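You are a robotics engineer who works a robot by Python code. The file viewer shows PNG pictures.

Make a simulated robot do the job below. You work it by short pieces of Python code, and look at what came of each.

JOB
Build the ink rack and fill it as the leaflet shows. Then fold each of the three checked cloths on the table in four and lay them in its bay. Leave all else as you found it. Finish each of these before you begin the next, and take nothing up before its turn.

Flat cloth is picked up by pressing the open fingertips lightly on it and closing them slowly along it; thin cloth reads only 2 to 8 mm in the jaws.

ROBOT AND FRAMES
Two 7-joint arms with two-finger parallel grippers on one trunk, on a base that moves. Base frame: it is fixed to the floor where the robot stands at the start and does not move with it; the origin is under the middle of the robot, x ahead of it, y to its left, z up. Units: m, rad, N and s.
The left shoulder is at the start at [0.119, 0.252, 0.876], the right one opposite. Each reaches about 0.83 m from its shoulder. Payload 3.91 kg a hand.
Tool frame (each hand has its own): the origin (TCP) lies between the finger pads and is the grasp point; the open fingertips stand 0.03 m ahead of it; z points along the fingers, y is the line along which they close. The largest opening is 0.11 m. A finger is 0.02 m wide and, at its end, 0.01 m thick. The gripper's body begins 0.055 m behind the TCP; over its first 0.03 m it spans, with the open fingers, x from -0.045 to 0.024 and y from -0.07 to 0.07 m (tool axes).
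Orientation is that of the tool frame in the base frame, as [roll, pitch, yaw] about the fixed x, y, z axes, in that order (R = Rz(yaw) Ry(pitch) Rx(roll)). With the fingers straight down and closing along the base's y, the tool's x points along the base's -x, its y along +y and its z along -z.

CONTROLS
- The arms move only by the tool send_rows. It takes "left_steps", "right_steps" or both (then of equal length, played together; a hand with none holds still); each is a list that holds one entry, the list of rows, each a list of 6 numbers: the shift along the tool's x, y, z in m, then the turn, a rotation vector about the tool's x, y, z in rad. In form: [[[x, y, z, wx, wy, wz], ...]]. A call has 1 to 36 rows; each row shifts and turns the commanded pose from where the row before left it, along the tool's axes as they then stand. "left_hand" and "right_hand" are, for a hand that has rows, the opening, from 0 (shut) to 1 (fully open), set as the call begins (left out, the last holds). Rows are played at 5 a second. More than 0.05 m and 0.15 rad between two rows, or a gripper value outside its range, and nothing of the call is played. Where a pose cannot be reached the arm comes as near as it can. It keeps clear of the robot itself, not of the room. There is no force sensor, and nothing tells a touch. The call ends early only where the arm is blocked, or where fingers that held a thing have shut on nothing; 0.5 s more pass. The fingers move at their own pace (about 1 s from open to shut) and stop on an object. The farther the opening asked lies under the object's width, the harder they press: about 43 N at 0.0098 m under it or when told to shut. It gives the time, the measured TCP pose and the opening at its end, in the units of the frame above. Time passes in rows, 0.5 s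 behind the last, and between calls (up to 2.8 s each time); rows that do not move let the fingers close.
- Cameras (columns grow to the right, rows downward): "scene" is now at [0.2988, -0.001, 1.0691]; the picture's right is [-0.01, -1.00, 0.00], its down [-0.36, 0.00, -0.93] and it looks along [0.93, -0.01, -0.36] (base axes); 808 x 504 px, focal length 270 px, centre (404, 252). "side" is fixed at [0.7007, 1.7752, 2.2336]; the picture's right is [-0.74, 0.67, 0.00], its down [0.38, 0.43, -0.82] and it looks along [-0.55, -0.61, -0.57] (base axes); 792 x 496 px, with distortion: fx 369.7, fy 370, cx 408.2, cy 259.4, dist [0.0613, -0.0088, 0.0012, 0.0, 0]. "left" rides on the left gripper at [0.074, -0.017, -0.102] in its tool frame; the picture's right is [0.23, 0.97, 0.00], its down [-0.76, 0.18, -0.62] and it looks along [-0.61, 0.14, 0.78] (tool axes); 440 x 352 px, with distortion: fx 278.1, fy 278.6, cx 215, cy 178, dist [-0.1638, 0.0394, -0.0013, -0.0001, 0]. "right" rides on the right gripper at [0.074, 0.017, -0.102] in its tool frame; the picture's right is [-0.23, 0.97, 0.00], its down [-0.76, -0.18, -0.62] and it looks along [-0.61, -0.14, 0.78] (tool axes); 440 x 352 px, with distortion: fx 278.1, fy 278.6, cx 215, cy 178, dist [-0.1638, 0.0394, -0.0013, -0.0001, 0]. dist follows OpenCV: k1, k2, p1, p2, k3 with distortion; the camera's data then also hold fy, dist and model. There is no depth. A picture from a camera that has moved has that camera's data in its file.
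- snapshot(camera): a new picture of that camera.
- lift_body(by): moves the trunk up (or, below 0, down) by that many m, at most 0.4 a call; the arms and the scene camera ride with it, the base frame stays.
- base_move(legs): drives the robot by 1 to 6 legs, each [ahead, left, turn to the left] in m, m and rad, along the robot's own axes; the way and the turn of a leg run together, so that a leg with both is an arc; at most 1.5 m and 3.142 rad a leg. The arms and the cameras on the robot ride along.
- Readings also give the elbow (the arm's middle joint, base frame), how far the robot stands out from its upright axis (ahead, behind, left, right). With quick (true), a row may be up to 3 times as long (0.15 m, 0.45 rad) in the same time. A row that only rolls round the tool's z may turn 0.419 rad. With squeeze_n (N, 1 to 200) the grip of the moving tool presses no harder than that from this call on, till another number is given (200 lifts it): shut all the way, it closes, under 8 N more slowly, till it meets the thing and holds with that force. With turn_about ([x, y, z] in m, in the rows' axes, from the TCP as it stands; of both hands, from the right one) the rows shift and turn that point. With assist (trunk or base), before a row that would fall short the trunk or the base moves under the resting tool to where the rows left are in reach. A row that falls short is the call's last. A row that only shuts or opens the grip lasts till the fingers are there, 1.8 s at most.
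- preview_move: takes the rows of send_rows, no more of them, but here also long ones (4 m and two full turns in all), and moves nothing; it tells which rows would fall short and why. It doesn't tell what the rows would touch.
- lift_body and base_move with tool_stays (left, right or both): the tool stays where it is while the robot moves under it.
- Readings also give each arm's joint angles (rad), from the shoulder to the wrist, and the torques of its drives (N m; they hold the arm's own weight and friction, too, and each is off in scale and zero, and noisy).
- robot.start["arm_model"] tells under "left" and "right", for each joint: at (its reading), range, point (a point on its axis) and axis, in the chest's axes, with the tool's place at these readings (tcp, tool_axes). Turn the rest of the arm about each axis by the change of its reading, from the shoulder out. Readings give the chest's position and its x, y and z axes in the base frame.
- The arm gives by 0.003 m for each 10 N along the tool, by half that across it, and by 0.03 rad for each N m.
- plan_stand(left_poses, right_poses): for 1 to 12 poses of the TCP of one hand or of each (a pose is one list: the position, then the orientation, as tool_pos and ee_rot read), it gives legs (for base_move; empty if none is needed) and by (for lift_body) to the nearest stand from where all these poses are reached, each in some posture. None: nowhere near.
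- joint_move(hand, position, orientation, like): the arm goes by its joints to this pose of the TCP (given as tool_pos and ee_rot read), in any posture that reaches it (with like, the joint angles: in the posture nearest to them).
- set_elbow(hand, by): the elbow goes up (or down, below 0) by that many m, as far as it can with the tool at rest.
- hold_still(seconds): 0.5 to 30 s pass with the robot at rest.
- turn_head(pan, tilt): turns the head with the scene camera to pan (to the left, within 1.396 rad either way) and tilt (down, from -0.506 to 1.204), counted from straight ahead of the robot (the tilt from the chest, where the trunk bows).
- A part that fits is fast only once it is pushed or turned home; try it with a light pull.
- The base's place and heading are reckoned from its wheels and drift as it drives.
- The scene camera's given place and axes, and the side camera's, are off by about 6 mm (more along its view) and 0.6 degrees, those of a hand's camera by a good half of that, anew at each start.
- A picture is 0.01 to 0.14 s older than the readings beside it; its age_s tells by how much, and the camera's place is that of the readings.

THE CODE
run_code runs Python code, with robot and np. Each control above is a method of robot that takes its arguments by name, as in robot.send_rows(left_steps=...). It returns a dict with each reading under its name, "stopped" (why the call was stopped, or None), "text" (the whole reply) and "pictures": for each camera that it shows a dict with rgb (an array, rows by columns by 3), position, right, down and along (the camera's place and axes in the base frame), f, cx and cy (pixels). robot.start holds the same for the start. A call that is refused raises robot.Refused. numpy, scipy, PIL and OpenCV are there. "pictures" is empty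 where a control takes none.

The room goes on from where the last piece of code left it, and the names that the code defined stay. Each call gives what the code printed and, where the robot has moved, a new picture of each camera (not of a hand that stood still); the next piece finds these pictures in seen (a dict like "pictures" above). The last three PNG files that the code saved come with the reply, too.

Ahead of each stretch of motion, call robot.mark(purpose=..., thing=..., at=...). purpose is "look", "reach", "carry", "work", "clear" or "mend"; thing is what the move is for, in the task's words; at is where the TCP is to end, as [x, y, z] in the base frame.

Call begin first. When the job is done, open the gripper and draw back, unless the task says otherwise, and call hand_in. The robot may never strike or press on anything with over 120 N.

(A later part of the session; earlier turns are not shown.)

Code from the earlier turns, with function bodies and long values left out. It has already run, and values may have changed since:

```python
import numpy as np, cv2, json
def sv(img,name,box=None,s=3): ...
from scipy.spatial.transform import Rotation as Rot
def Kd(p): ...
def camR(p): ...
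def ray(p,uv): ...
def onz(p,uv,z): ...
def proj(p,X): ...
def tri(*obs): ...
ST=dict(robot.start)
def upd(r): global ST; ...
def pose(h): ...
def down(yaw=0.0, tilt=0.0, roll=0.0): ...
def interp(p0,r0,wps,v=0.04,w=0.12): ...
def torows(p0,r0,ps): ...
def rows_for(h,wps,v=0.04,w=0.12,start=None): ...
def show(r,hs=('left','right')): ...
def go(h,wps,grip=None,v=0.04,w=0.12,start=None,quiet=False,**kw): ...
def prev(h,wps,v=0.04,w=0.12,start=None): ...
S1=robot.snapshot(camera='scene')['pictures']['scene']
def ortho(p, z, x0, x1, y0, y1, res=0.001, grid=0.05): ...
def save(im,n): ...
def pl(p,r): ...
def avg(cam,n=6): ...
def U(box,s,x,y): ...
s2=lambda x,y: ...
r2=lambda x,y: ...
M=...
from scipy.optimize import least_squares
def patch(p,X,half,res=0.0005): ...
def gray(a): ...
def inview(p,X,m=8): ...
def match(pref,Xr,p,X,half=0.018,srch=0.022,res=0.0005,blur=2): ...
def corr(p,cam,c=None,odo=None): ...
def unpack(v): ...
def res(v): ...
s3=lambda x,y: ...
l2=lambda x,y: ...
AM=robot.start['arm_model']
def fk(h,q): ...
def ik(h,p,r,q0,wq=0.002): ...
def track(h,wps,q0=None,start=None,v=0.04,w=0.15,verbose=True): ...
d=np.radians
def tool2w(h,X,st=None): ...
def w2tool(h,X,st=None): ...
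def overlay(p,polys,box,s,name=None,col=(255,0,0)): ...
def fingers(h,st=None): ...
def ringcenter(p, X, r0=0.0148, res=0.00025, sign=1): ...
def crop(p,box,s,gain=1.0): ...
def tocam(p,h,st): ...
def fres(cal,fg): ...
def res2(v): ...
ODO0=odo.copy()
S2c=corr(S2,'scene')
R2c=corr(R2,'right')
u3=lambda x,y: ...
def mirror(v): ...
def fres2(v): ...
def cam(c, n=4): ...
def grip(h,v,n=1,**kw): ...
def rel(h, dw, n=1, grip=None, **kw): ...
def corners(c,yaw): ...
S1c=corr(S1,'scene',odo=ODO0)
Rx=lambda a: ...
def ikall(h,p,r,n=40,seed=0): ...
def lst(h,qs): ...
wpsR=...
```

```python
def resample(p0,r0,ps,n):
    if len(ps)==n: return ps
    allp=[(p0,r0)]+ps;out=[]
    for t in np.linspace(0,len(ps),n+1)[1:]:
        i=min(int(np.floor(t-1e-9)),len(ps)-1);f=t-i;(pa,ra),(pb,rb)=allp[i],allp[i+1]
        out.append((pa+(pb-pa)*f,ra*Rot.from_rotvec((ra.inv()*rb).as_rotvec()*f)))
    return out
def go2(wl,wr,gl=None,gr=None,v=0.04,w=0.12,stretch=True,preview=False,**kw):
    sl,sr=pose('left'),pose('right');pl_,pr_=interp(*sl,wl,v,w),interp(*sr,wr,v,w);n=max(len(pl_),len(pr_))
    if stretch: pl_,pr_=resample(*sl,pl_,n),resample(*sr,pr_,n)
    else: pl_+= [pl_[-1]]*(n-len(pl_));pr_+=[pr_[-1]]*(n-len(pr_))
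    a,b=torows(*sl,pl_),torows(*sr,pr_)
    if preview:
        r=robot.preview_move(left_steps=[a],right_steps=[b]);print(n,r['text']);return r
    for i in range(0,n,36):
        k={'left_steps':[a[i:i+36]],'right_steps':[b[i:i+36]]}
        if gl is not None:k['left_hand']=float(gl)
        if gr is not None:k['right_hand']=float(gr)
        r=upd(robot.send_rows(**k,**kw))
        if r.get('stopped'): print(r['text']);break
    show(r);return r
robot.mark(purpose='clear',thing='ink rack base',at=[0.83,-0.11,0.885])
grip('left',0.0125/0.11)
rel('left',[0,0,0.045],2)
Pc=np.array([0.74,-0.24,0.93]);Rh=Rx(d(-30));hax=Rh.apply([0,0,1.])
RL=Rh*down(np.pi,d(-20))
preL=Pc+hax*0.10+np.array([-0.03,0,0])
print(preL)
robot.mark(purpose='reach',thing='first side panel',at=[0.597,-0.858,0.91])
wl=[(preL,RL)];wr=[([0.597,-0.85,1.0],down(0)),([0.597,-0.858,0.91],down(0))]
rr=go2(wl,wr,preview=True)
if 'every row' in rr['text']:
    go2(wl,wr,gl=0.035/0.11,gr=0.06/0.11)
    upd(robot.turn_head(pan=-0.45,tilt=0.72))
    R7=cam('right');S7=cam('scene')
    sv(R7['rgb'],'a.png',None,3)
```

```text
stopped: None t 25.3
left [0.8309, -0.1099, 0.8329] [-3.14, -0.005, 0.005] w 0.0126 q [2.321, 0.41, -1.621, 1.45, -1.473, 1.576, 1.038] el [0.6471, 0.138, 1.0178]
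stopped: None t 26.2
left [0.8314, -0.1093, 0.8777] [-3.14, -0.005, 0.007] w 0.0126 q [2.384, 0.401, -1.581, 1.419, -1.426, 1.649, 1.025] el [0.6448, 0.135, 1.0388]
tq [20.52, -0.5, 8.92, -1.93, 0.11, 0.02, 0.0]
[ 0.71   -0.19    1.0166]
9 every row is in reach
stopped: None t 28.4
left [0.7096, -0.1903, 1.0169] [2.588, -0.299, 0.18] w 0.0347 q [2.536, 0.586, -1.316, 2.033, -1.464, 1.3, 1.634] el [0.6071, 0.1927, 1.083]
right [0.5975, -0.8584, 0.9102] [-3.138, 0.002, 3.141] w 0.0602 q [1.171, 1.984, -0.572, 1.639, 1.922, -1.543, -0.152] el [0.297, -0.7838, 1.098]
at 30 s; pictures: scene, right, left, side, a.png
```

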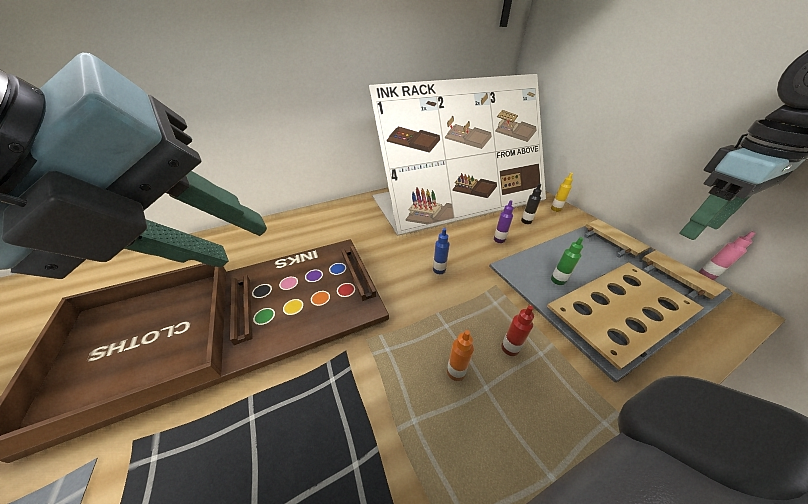

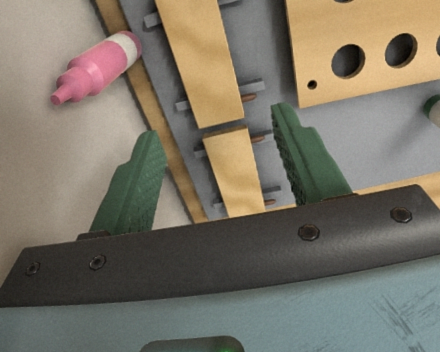

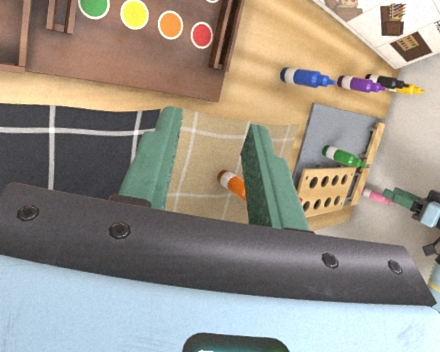

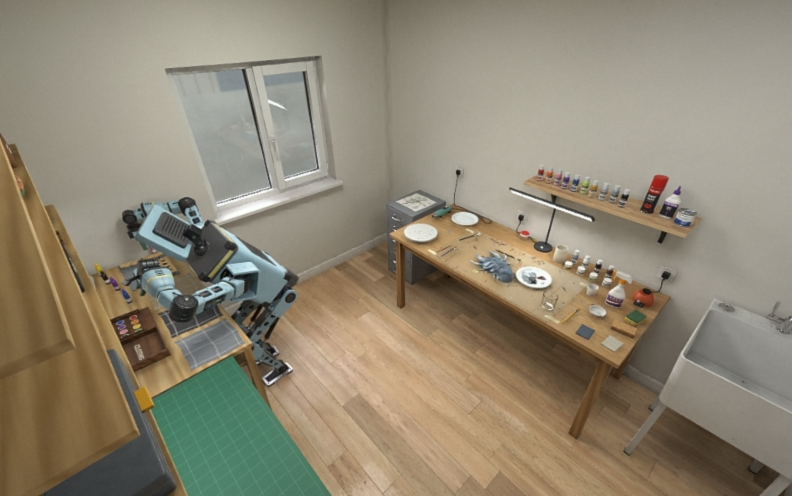

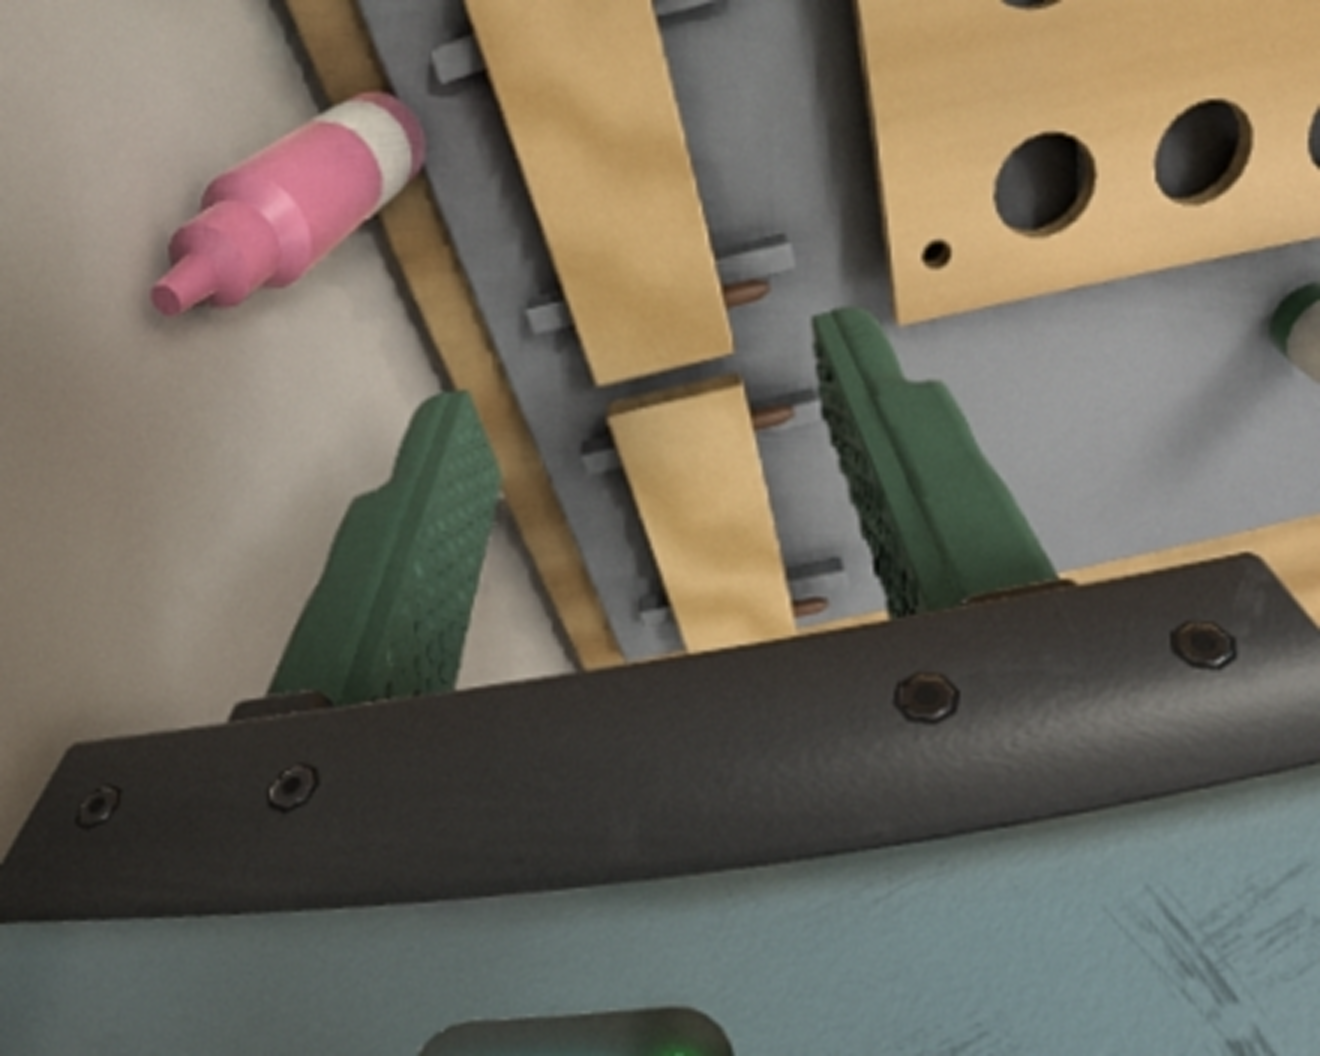

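```python
for k,(a,b) in {'A far-wall':((597,386),(399,488)),'A far-pin':((733,352),(499,457)),'B near-wall':((609,415),(412,513)),'B near-pin':((742,386),(514,484)),'T c2':((899,324),(628,432)),'T h2':((936,253),(643,370)),'pinktip':((166,298),(58,402))}.items():
    print(k,*tri((R7,u3(*a)),(R2c,r2(*b))), onz(R7,u3(*a),0.803))
for z in(0.797,0.801,0.805):
    h1=onz(R7,u3(1044,183),z);h2=onz(R7,u3(1203,151),z);print(z,h1,h2,np.linalg.norm(h1-h2))
save(ortho(R7,0.803,0.50,0.78,-0.96,-0.68,0.00025,0.02),'a.png')
save(ortho(S7,0.803,0.50,0.78,-0.96,-0.56,0.0003,0.02),'b.png')
sv(S7['rgb'],'c.png',(680,130,808,290),7)
```

```text
A far-wall [ 0.6353 -0.8821  0.8005] [0.0014149926321008006, 0.0014149926321005315] [ 0.6326 -0.8808  0.803 ]
A far-pin [ 0.6323 -0.8421  0.8033] [0.0017310055139846906, 0.0017310055139848203] [ 0.6307 -0.8413  0.803 ]
B near-wall [ 0.6452 -0.8811  0.8008] [0.0014188465323964321, 0.0014188465323966258] [ 0.6426 -0.8798  0.803 ]
B near-pin [ 0.6437 -0.8412  0.8019] [0.0013340693955423276, 0.001334069395542349] [ 0.6418 -0.8405  0.803 ]
T c2 [ 0.6341 -0.7957  0.8035] [0.0023098296307750544, 0.002309829630775131] [ 0.6319 -0.795   0.803 ]
T h2 [ 0.6152 -0.7845  0.8037] [0.0019451657597001665, 0.0019451657597001762] [ 0.6134 -0.7839  0.803 ]
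pinktip [ 0.5644 -0.9565  0.8513] [0.00010655858421133415, 0.00010655858421099533] [ 0.5764 -0.9907  0.803 ]
0.797 [ 0.6019 -0.7524  0.797 ] [ 0.6001 -0.7079  0.797 ] 0.044497745470940944
0.801 [ 0.6004 -0.7541  0.801 ] [ 0.5987 -0.7104  0.801 ] 0.043675895974780256
0.805 [ 0.599  -0.7557  0.805 ] [ 0.5973 -0.7129  0.805 ] 0.042854046478619574
at 30 s; pictures: a.png, b.png, c.png
```

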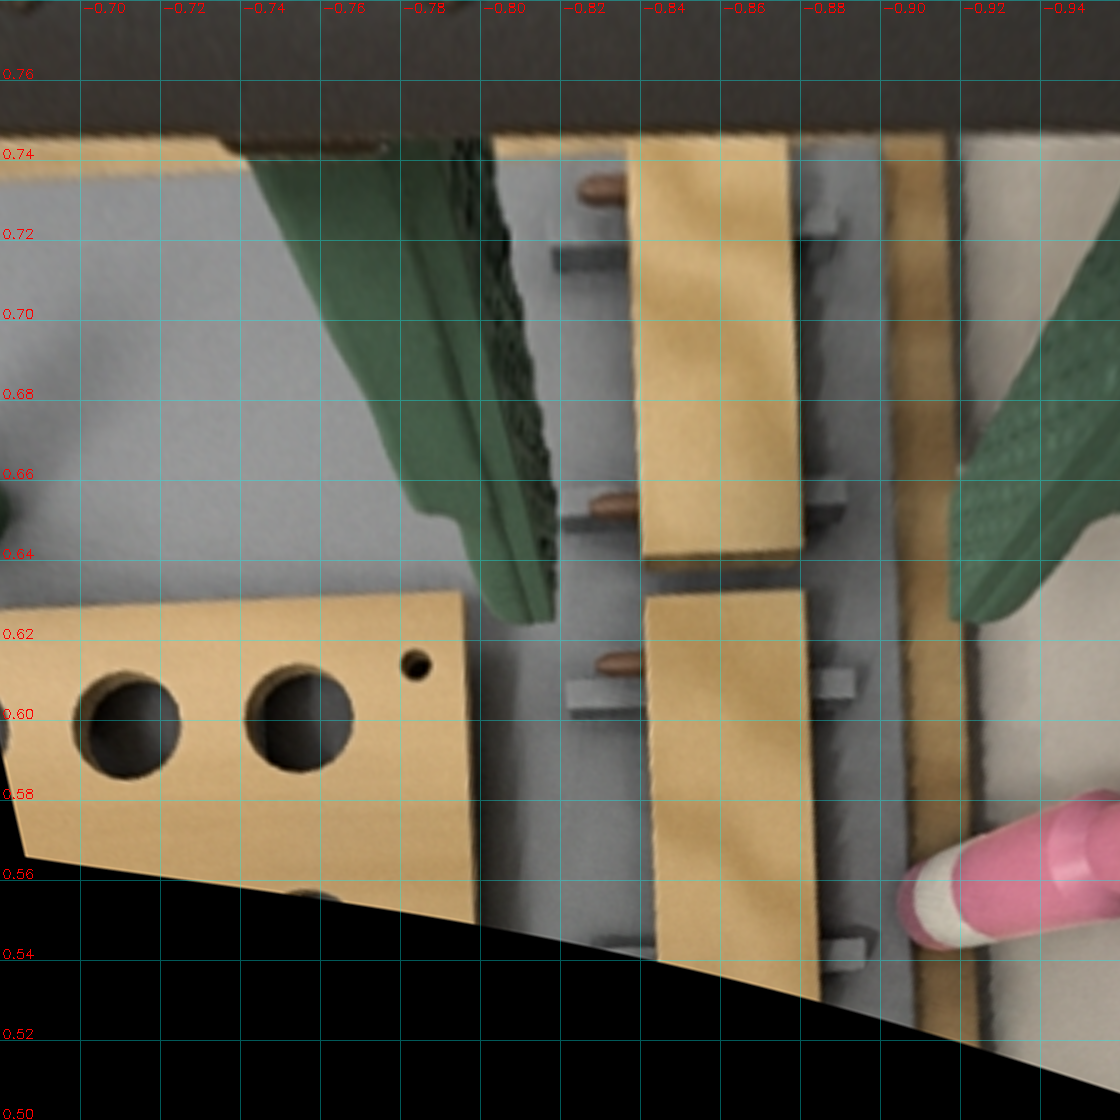

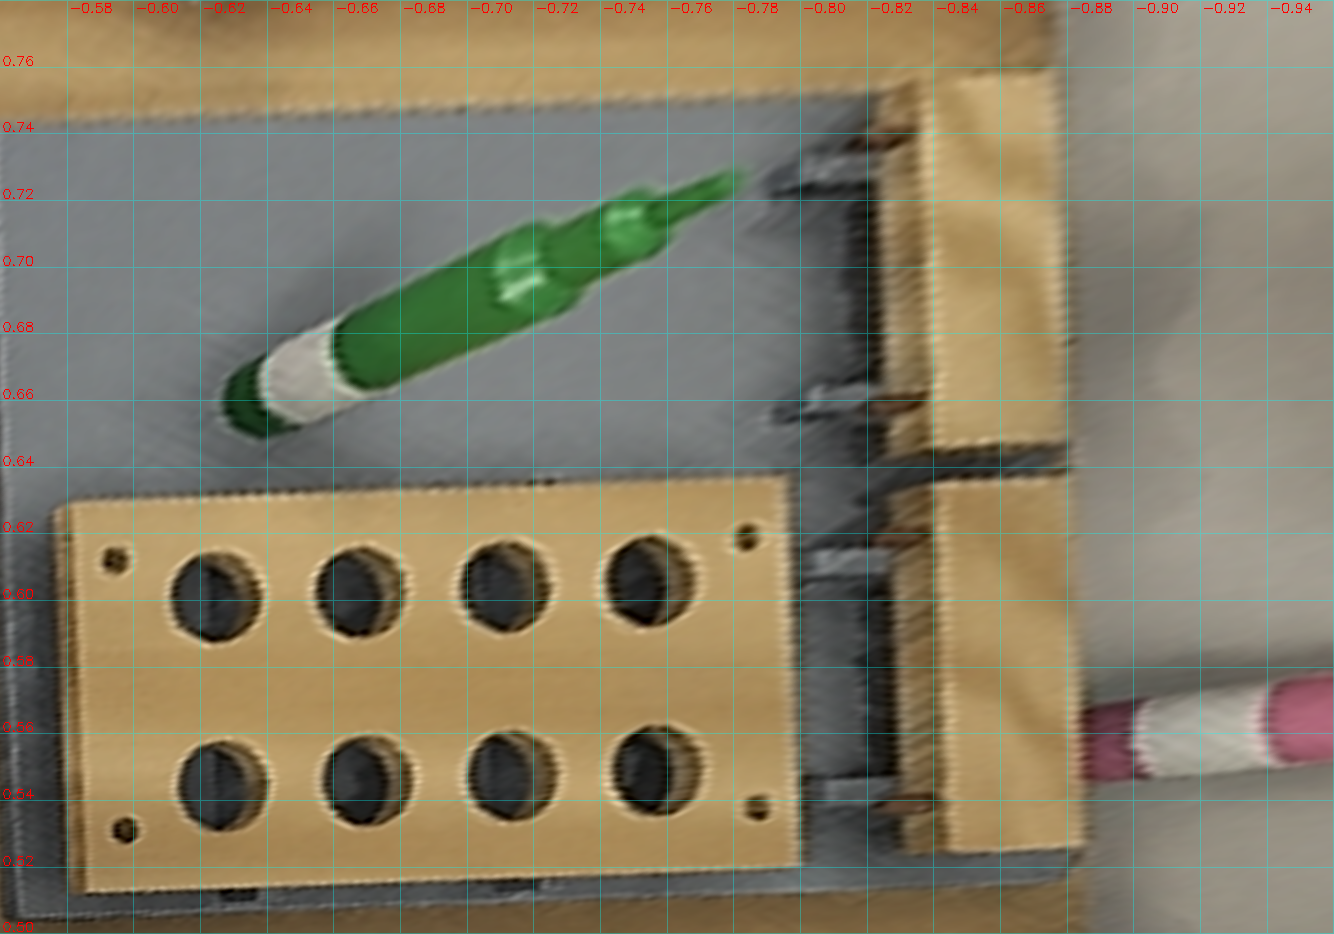

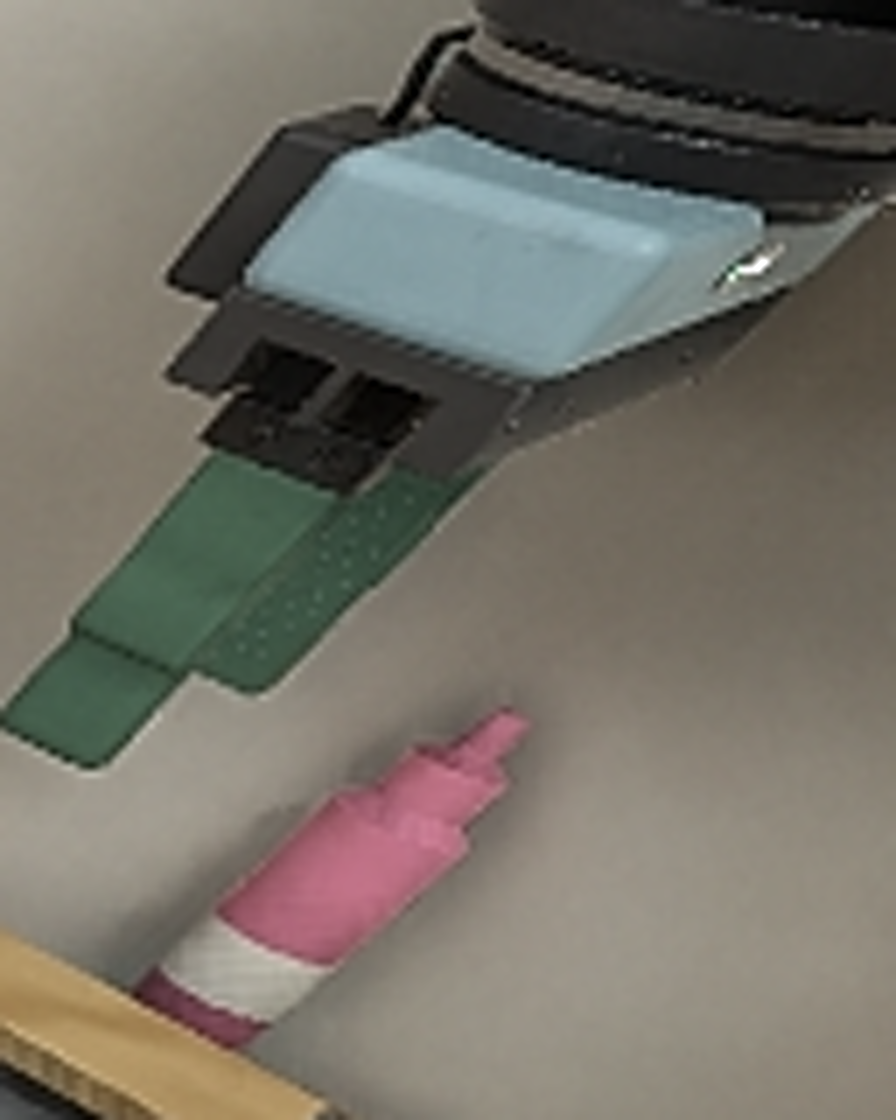

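```python
gA=np.array([0.592,-0.8618,0.8195]);RA=down(d(2))
robot.mark(purpose='reach',thing='first side panel',at=list(gA))
go('right',[(gA+[0,0,0.04],RA,0.025),(gA,RA,0.014)],grip=0.056/0.11)
R8a=cam('right')
grip('right',0,squeeze_n=25)
R8=cam('right');sv(R8['rgb'],'a.png',None,3)
```

```text
stopped: None t 31.5
right [0.5919, -0.8618, 0.8187] [3.136, -0.005, -3.109] w 0.0563 q [1.192, 1.941, -0.813, 1.696, 1.868, -1.321, -0.18] el [0.3007, -0.7911, 1.078]
stopped: None t 32.7
right [0.5919, -0.8619, 0.819] [3.138, -0.004, -3.109] w 0.0389 q [1.194, 1.943, -0.815, 1.698, 1.868, -1.318, -0.18] el [0.3009, -0.7901, 1.0789]
at 33 s; pictures: scene, right, side, a.png
```

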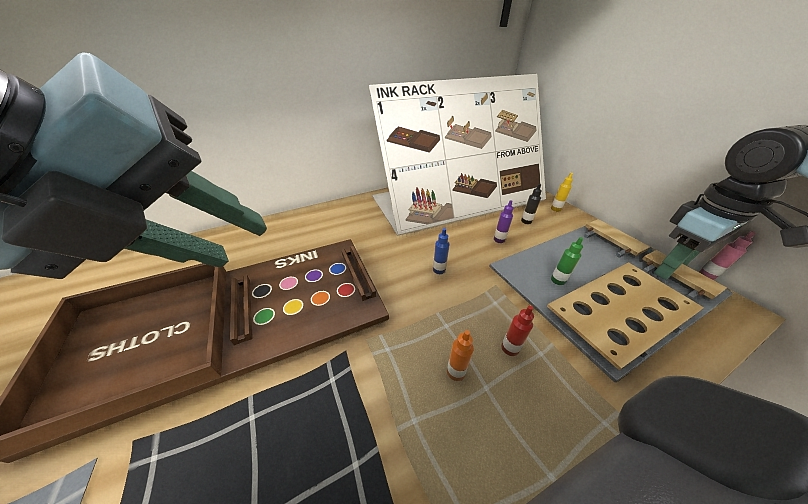

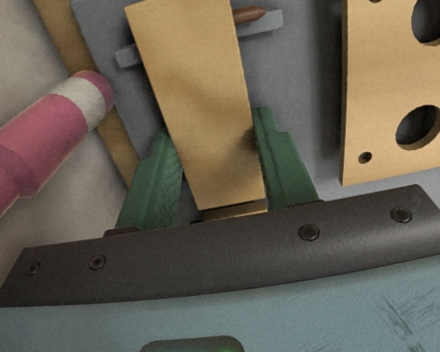

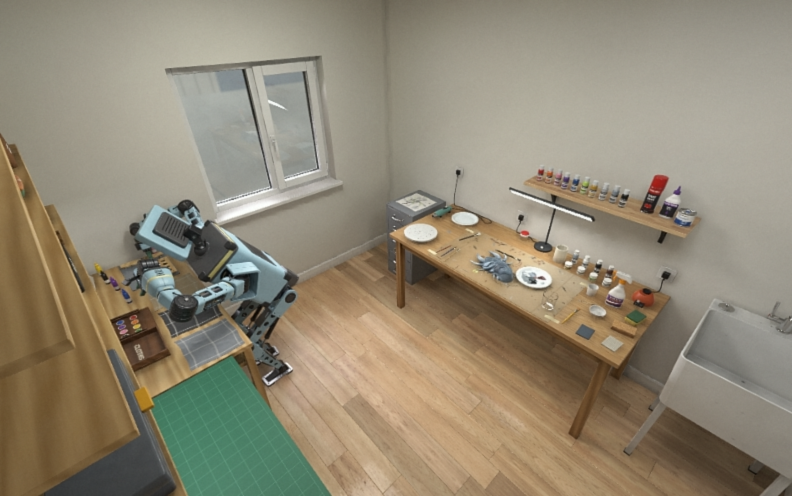

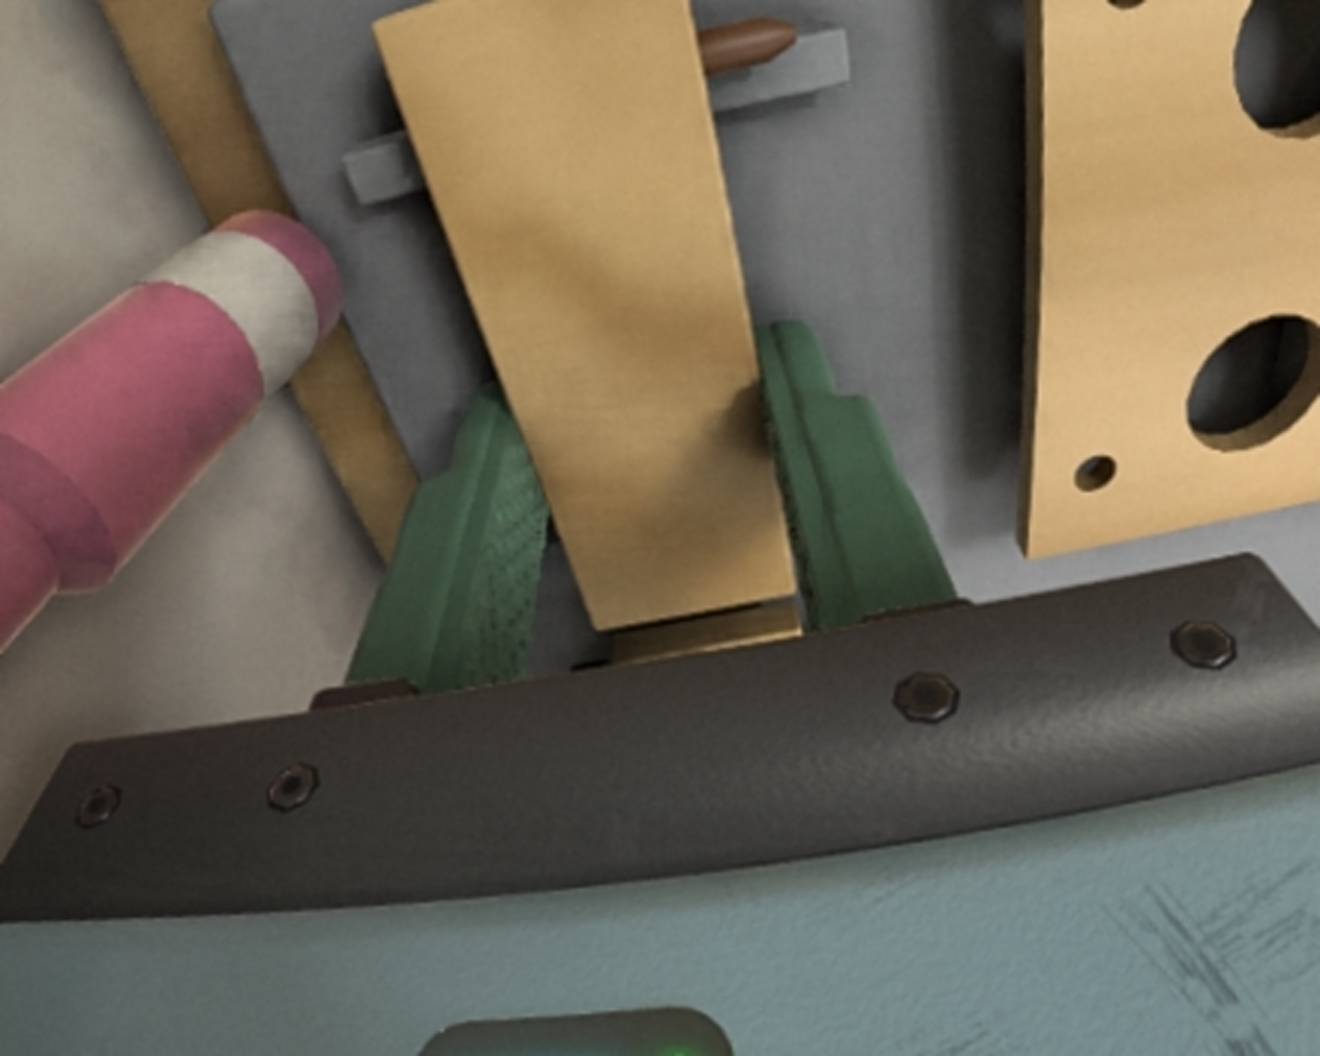

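```python
T=R8['T']
for z in(0.016,0.017,0.018):
    a,b,c=[onz(T,u3(*uv),z) for uv in[(373,23),(594,631),(795,593)]];print(z,a,b,c,np.linalg.norm(a-b),np.linalg.norm(b-c))
print('pin',onz(T,u3(703,52),0.0215),onz(T,u3(796,34),0.0215))
RR=Rx(d(60))*down(0)
pcR=np.array([0.016,0,0.0215]);hoR=Pc-RR.apply(pcR);print(hoR)
wr=[([0.592,-0.855,0.88],RA,0.025),([0.61,-0.80,0.98],down(0)),([0.70,-0.55,1.0],Rx(d(28))*down(0)),(hoR+[0,-0.06,0.005],RR),(hoR,RR,0.02)]
rr=prev('right',wr)
if 'every row' in rr['text']:
    robot.mark(purpose='carry',thing='first side panel',at=list(hoR))
    go('right',wr)
    L9=cam('left');R9=cam('right');S9=cam('scene');sv(L9['rgb'],'a.png',None,3);sv(S9['rgb'],'b.png',(100,150,420,400),4)
```

```text
0.016 [ 0.0709 -0.0205  0.016 ] [-0.0411 -0.0205  0.016 ] [-0.0401  0.0202  0.016 ] 0.11196602663599602 0.040759221142485216
0.017 [ 0.0708 -0.0208  0.017 ] [-0.0421 -0.0208  0.017 ] [-0.041   0.0203  0.017 ] 0.11290552334405124 0.04110122804615745
0.018 [ 0.0708 -0.0211  0.018 ] [-0.043  -0.0211  0.018 ] [-0.042   0.0203  0.018 ] 0.11384502005210646 0.041443234949829696
pin [0.0562 0.0204 0.0215] [0.0559 0.0332 0.0215]
[ 0.756  -0.2586  0.9408]
24 every row is in reach
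stopped: None t 38.0
right [0.7541, -0.2583, 0.9416] [2.096, 0.004, -3.14] w 0.0389 q [-0.637, 2.374, 1.372, 1.881, 2.487, -0.651, 0.705] el [0.586, -0.681, 1.0491]
at 38 s; pictures: scene, right, side, a.png, b.png
```

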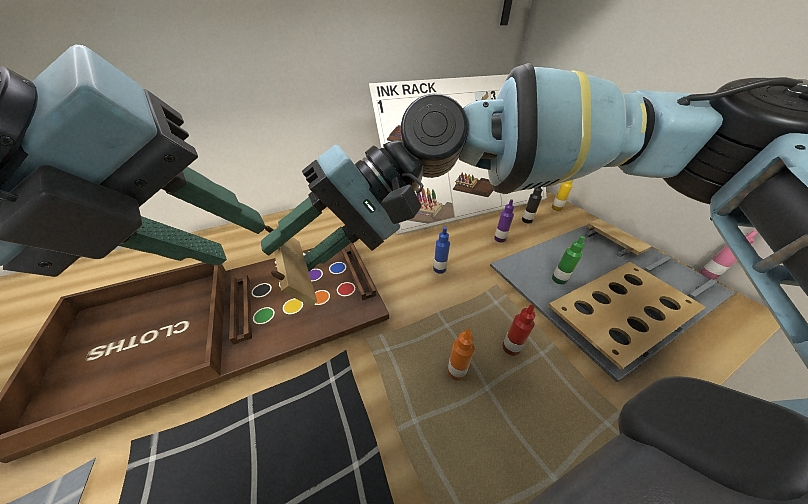

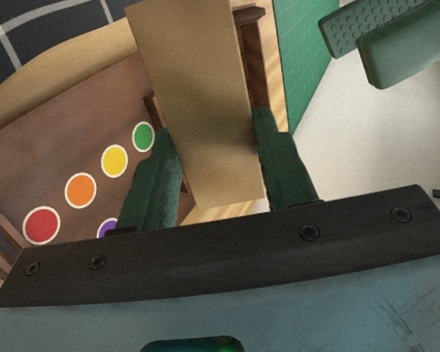

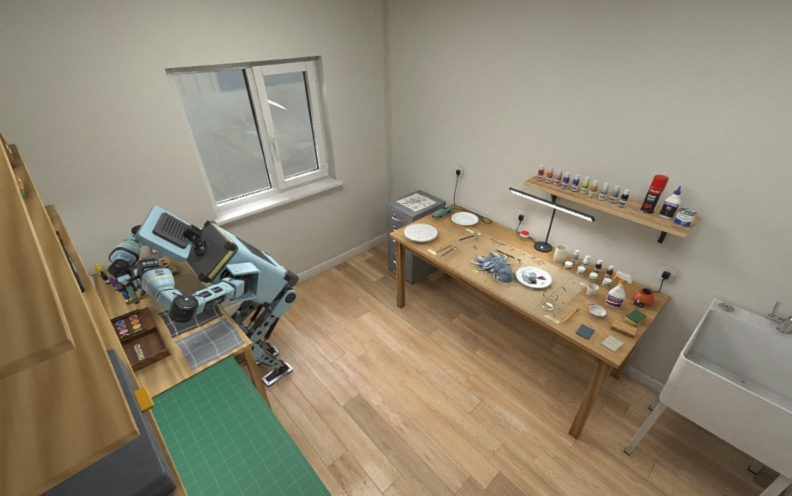

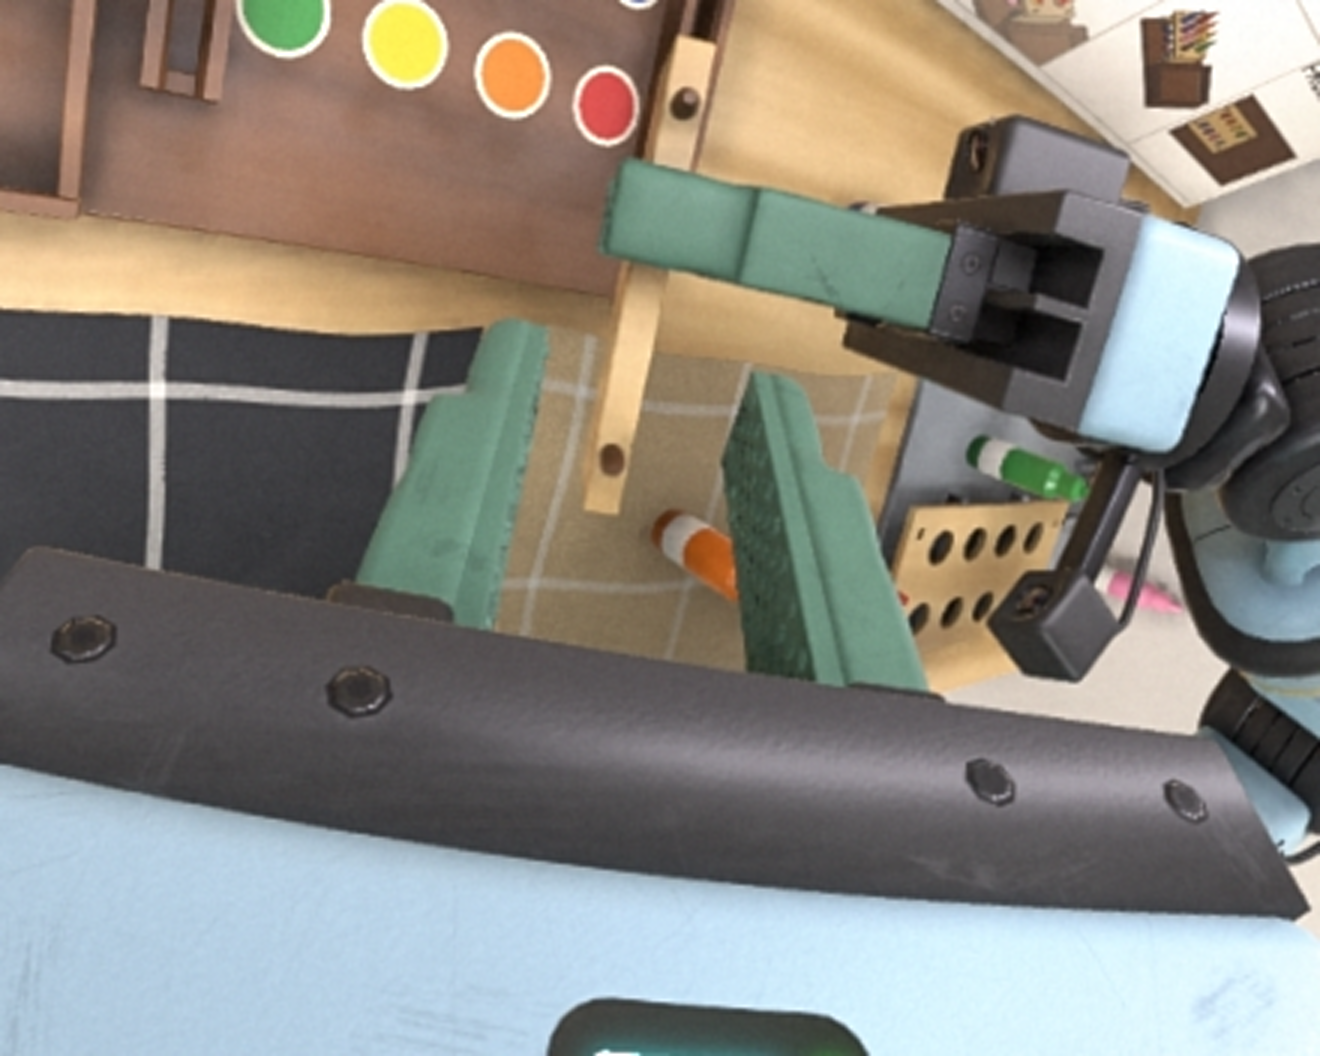

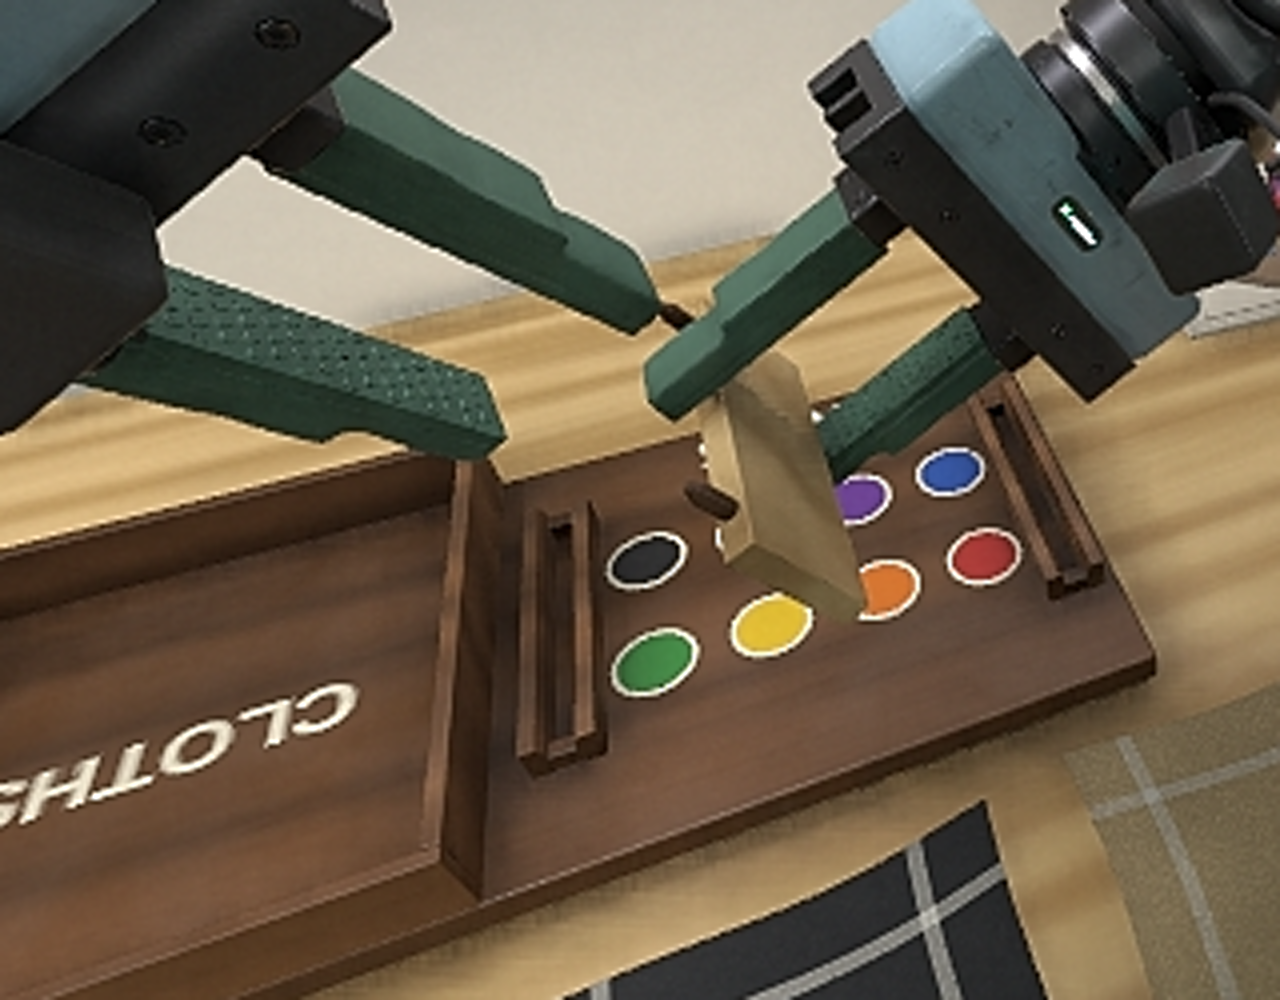

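```python
PLN,PTH,PHT=0.056,0.0045,0.020
def panel_polys(c,R,th=None):
    th=th or PTH
    out=[]
    for s in(-1,1): out.append([[PLN,s*th,PHT],[-PLN,s*th,PHT],[-PLN,s*th,-PHT],[PLN,s*th,-PHT],[PLN,s*th,PHT]])
    for sx in(-1,1):
        for sz in(-1,1): out.append([[sx*PLN,-th,sz*PHT],[sx*PLN,th,sz*PHT]])
        out.append([[sx*0.041,0,PHT],[sx*0.041,0,PHT+0.013]])
    return [R.apply(np.array(o))+c for o in out]
# panel frame in right tool axes: x=-xt, z=yt, y=zt
RpR=Rot.from_matrix(np.array([[-1,0,0],[0,0,1],[0,1,0]]).T)
pR,RRm=pose('right');cP=tool2w('right',[0.015,0,0.0205]);RP=RRm*RpR
print(cP,RP.as_euler('xyz',degrees=True))
a=overlay(L9,panel_polys(cP,RP),(170,0,270,190),6);b=overlay(S9,panel_polys(cP,RP),(250,215,330,310),12)
save(np.hstack([a,b]),'a.png');overlay(R9['T'],panel_polys(np.array([0.015,0,0.0205]),RpR),(100,0,300,220),5,'b.png')
save(np.hstack([crop(L9,(210,5,250,45),16),crop(L9,(185,138,225,178),16)]),'c.png')
```

```text
[ 0.7391 -0.2406  0.9313] [-30.092   -0.2292   0.0913]
at 38 s; pictures: a.png, b.png, c.png
```

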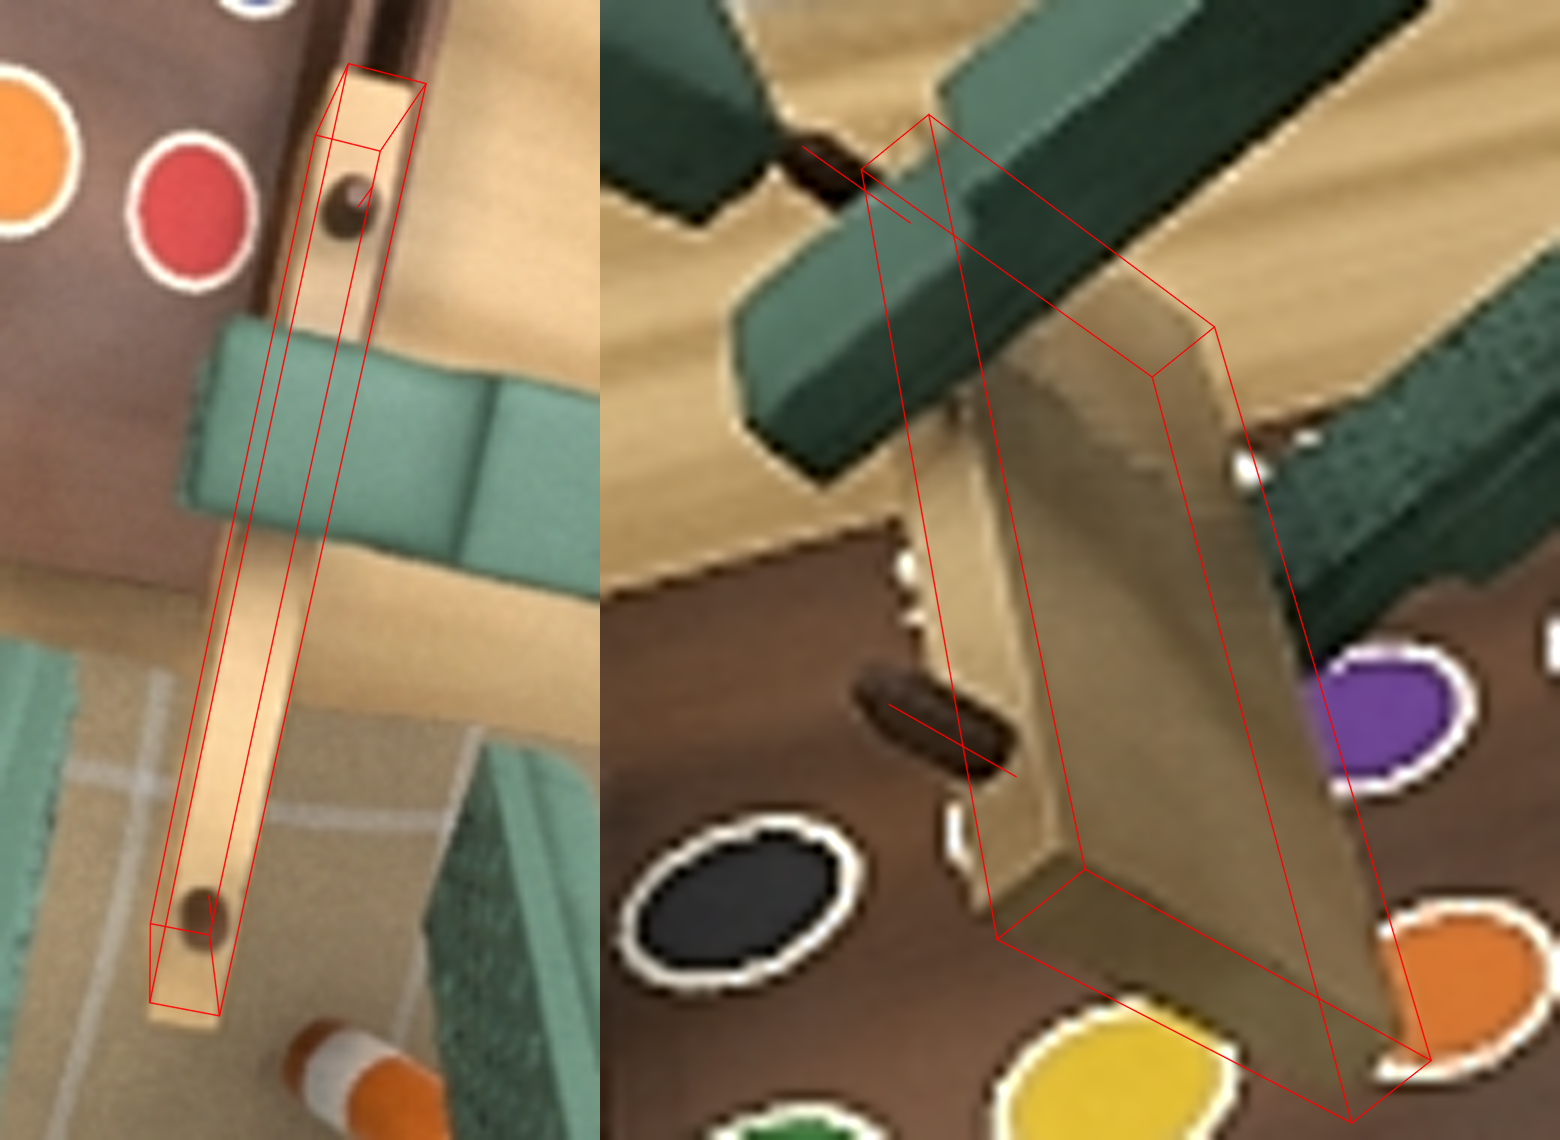

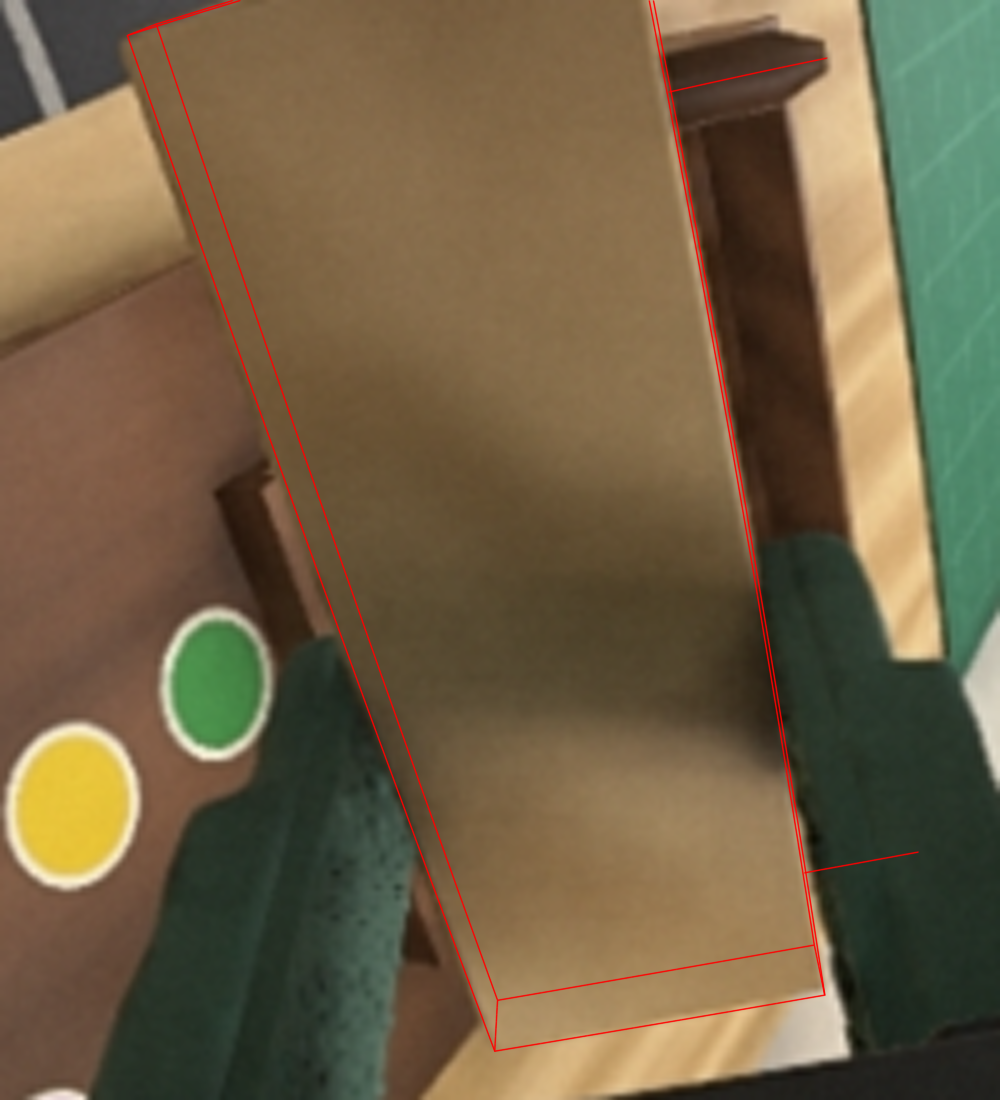

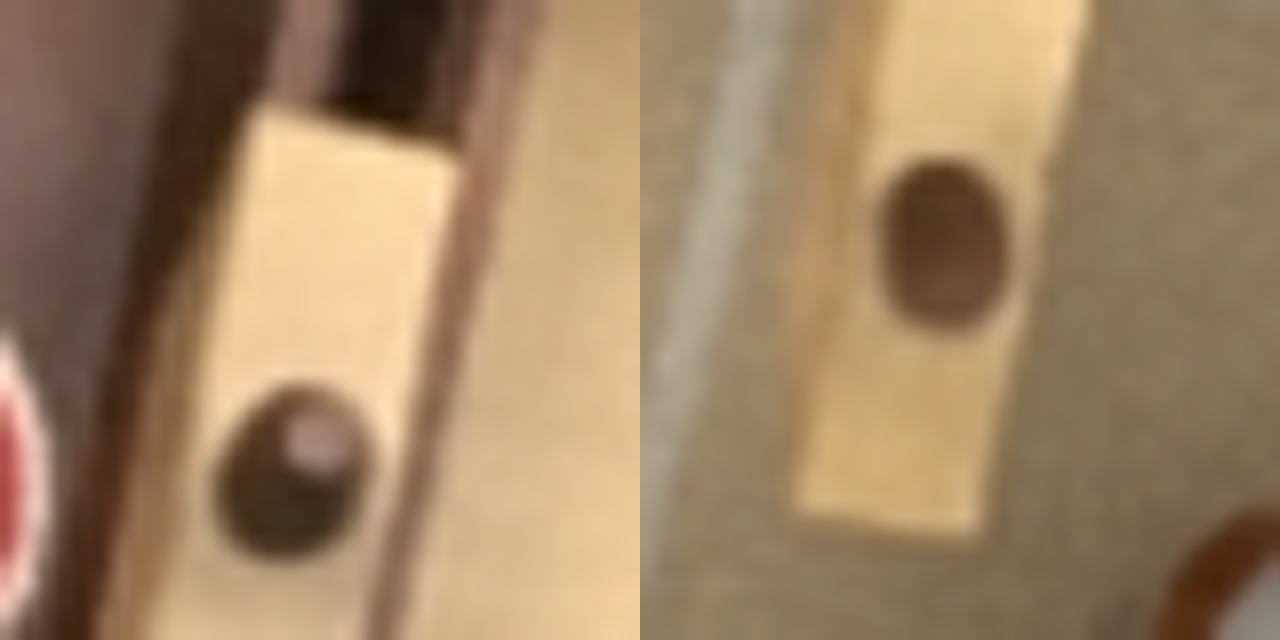

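```python
def fit_panel(obs,c0,R0,sr=(0.01,0.01,0.02),st=0.003):
    def f(v):
        R=R0*Rot.from_rotvec(v[3:6]);out=[]
        for p,X,uv in obs:
            X=np.array(X,float).copy();X[1]*=v[6]
            out+=list((proj(p,R.apply(X)+c0+v[:3])[0]-uv)/0.3)
        return np.r_[out,v[:3]/st,v[3:6]/np.array(sr),(v[6]-1)/0.1]
    s=least_squares(f,np.r_[np.zeros(6),1.],x_scale=0.003)
    print('fit d',R0.inv().apply(s.x[:3]),'rot deg',np.degrees(s.x[3:6]),'th',s.x[6]*2*PTH,'res',f(s.x)[:2*len(obs)].round(1))
    return c0+s.x[:3],R0*Rot.from_rotvec(s.x[3:6])
obs=[(L9,[PLN,PTH,PHT],U((210,5),16,250,105)),(L9,[PLN,-PTH,PHT],U((210,5),16,464,155)),(L9,[-PLN,PTH,PHT],U((185,138),16,795-640,515)),(L9,[-PLN,-PTH,PHT],U((185,138),16,978-640,545))]
cP2,RP2=fit_panel(obs,cP,RP,sr=(0.01,0.005,0.02))
RLp=down(np.pi,d(-20))   # left tool in panel axes
tipP=np.array([-0.004,0,0.003]);tcpP=tipP-RLp.apply([0,0,0.03])
gL=cP2+RP2.apply(tcpP);RLg=RP2*RLp;print(gL,RLg.as_euler('xyz'),w2tool('left',gL))
robot.mark(purpose='reach',thing='first side panel',at=list(gL))
go('left',[(gL-RLg.apply([0,0,0.035]),RLg,0.02),(gL,RLg,0.012)],grip=0.026/0.11)
L10=cam('left');S10=cam('scene');R10=cam('right')
save(np.hstack([overlay(L10,panel_polys(cP2,RP2),(150,0,290,200),5),crop(S10,(220,200,345,325),8)]),'a.png')
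```

```text
fit d [-0.0015  0.0007  0.0025] rot deg [-0.0063 -0.0119  0.7679] th 0.008961183924441351 res [ 0.5 -0.  -0.4  0.1 -0.5 -0.3  0.5  0.2]
[ 0.7232 -0.2232  0.9601] [ 2.5894 -0.2979  0.1937] [-0.0097  0.0007  0.0668]
stopped: None t 39.4
left [0.7238, -0.2233, 0.96] [2.588, -0.299, 0.189] w 0.0258 q [2.457, 0.504, -1.414, 2.03, -1.623, 1.215, 1.705] el [0.627, 0.1679, 1.0608]
at 39 s; pictures: scene, left, side, a.png
```

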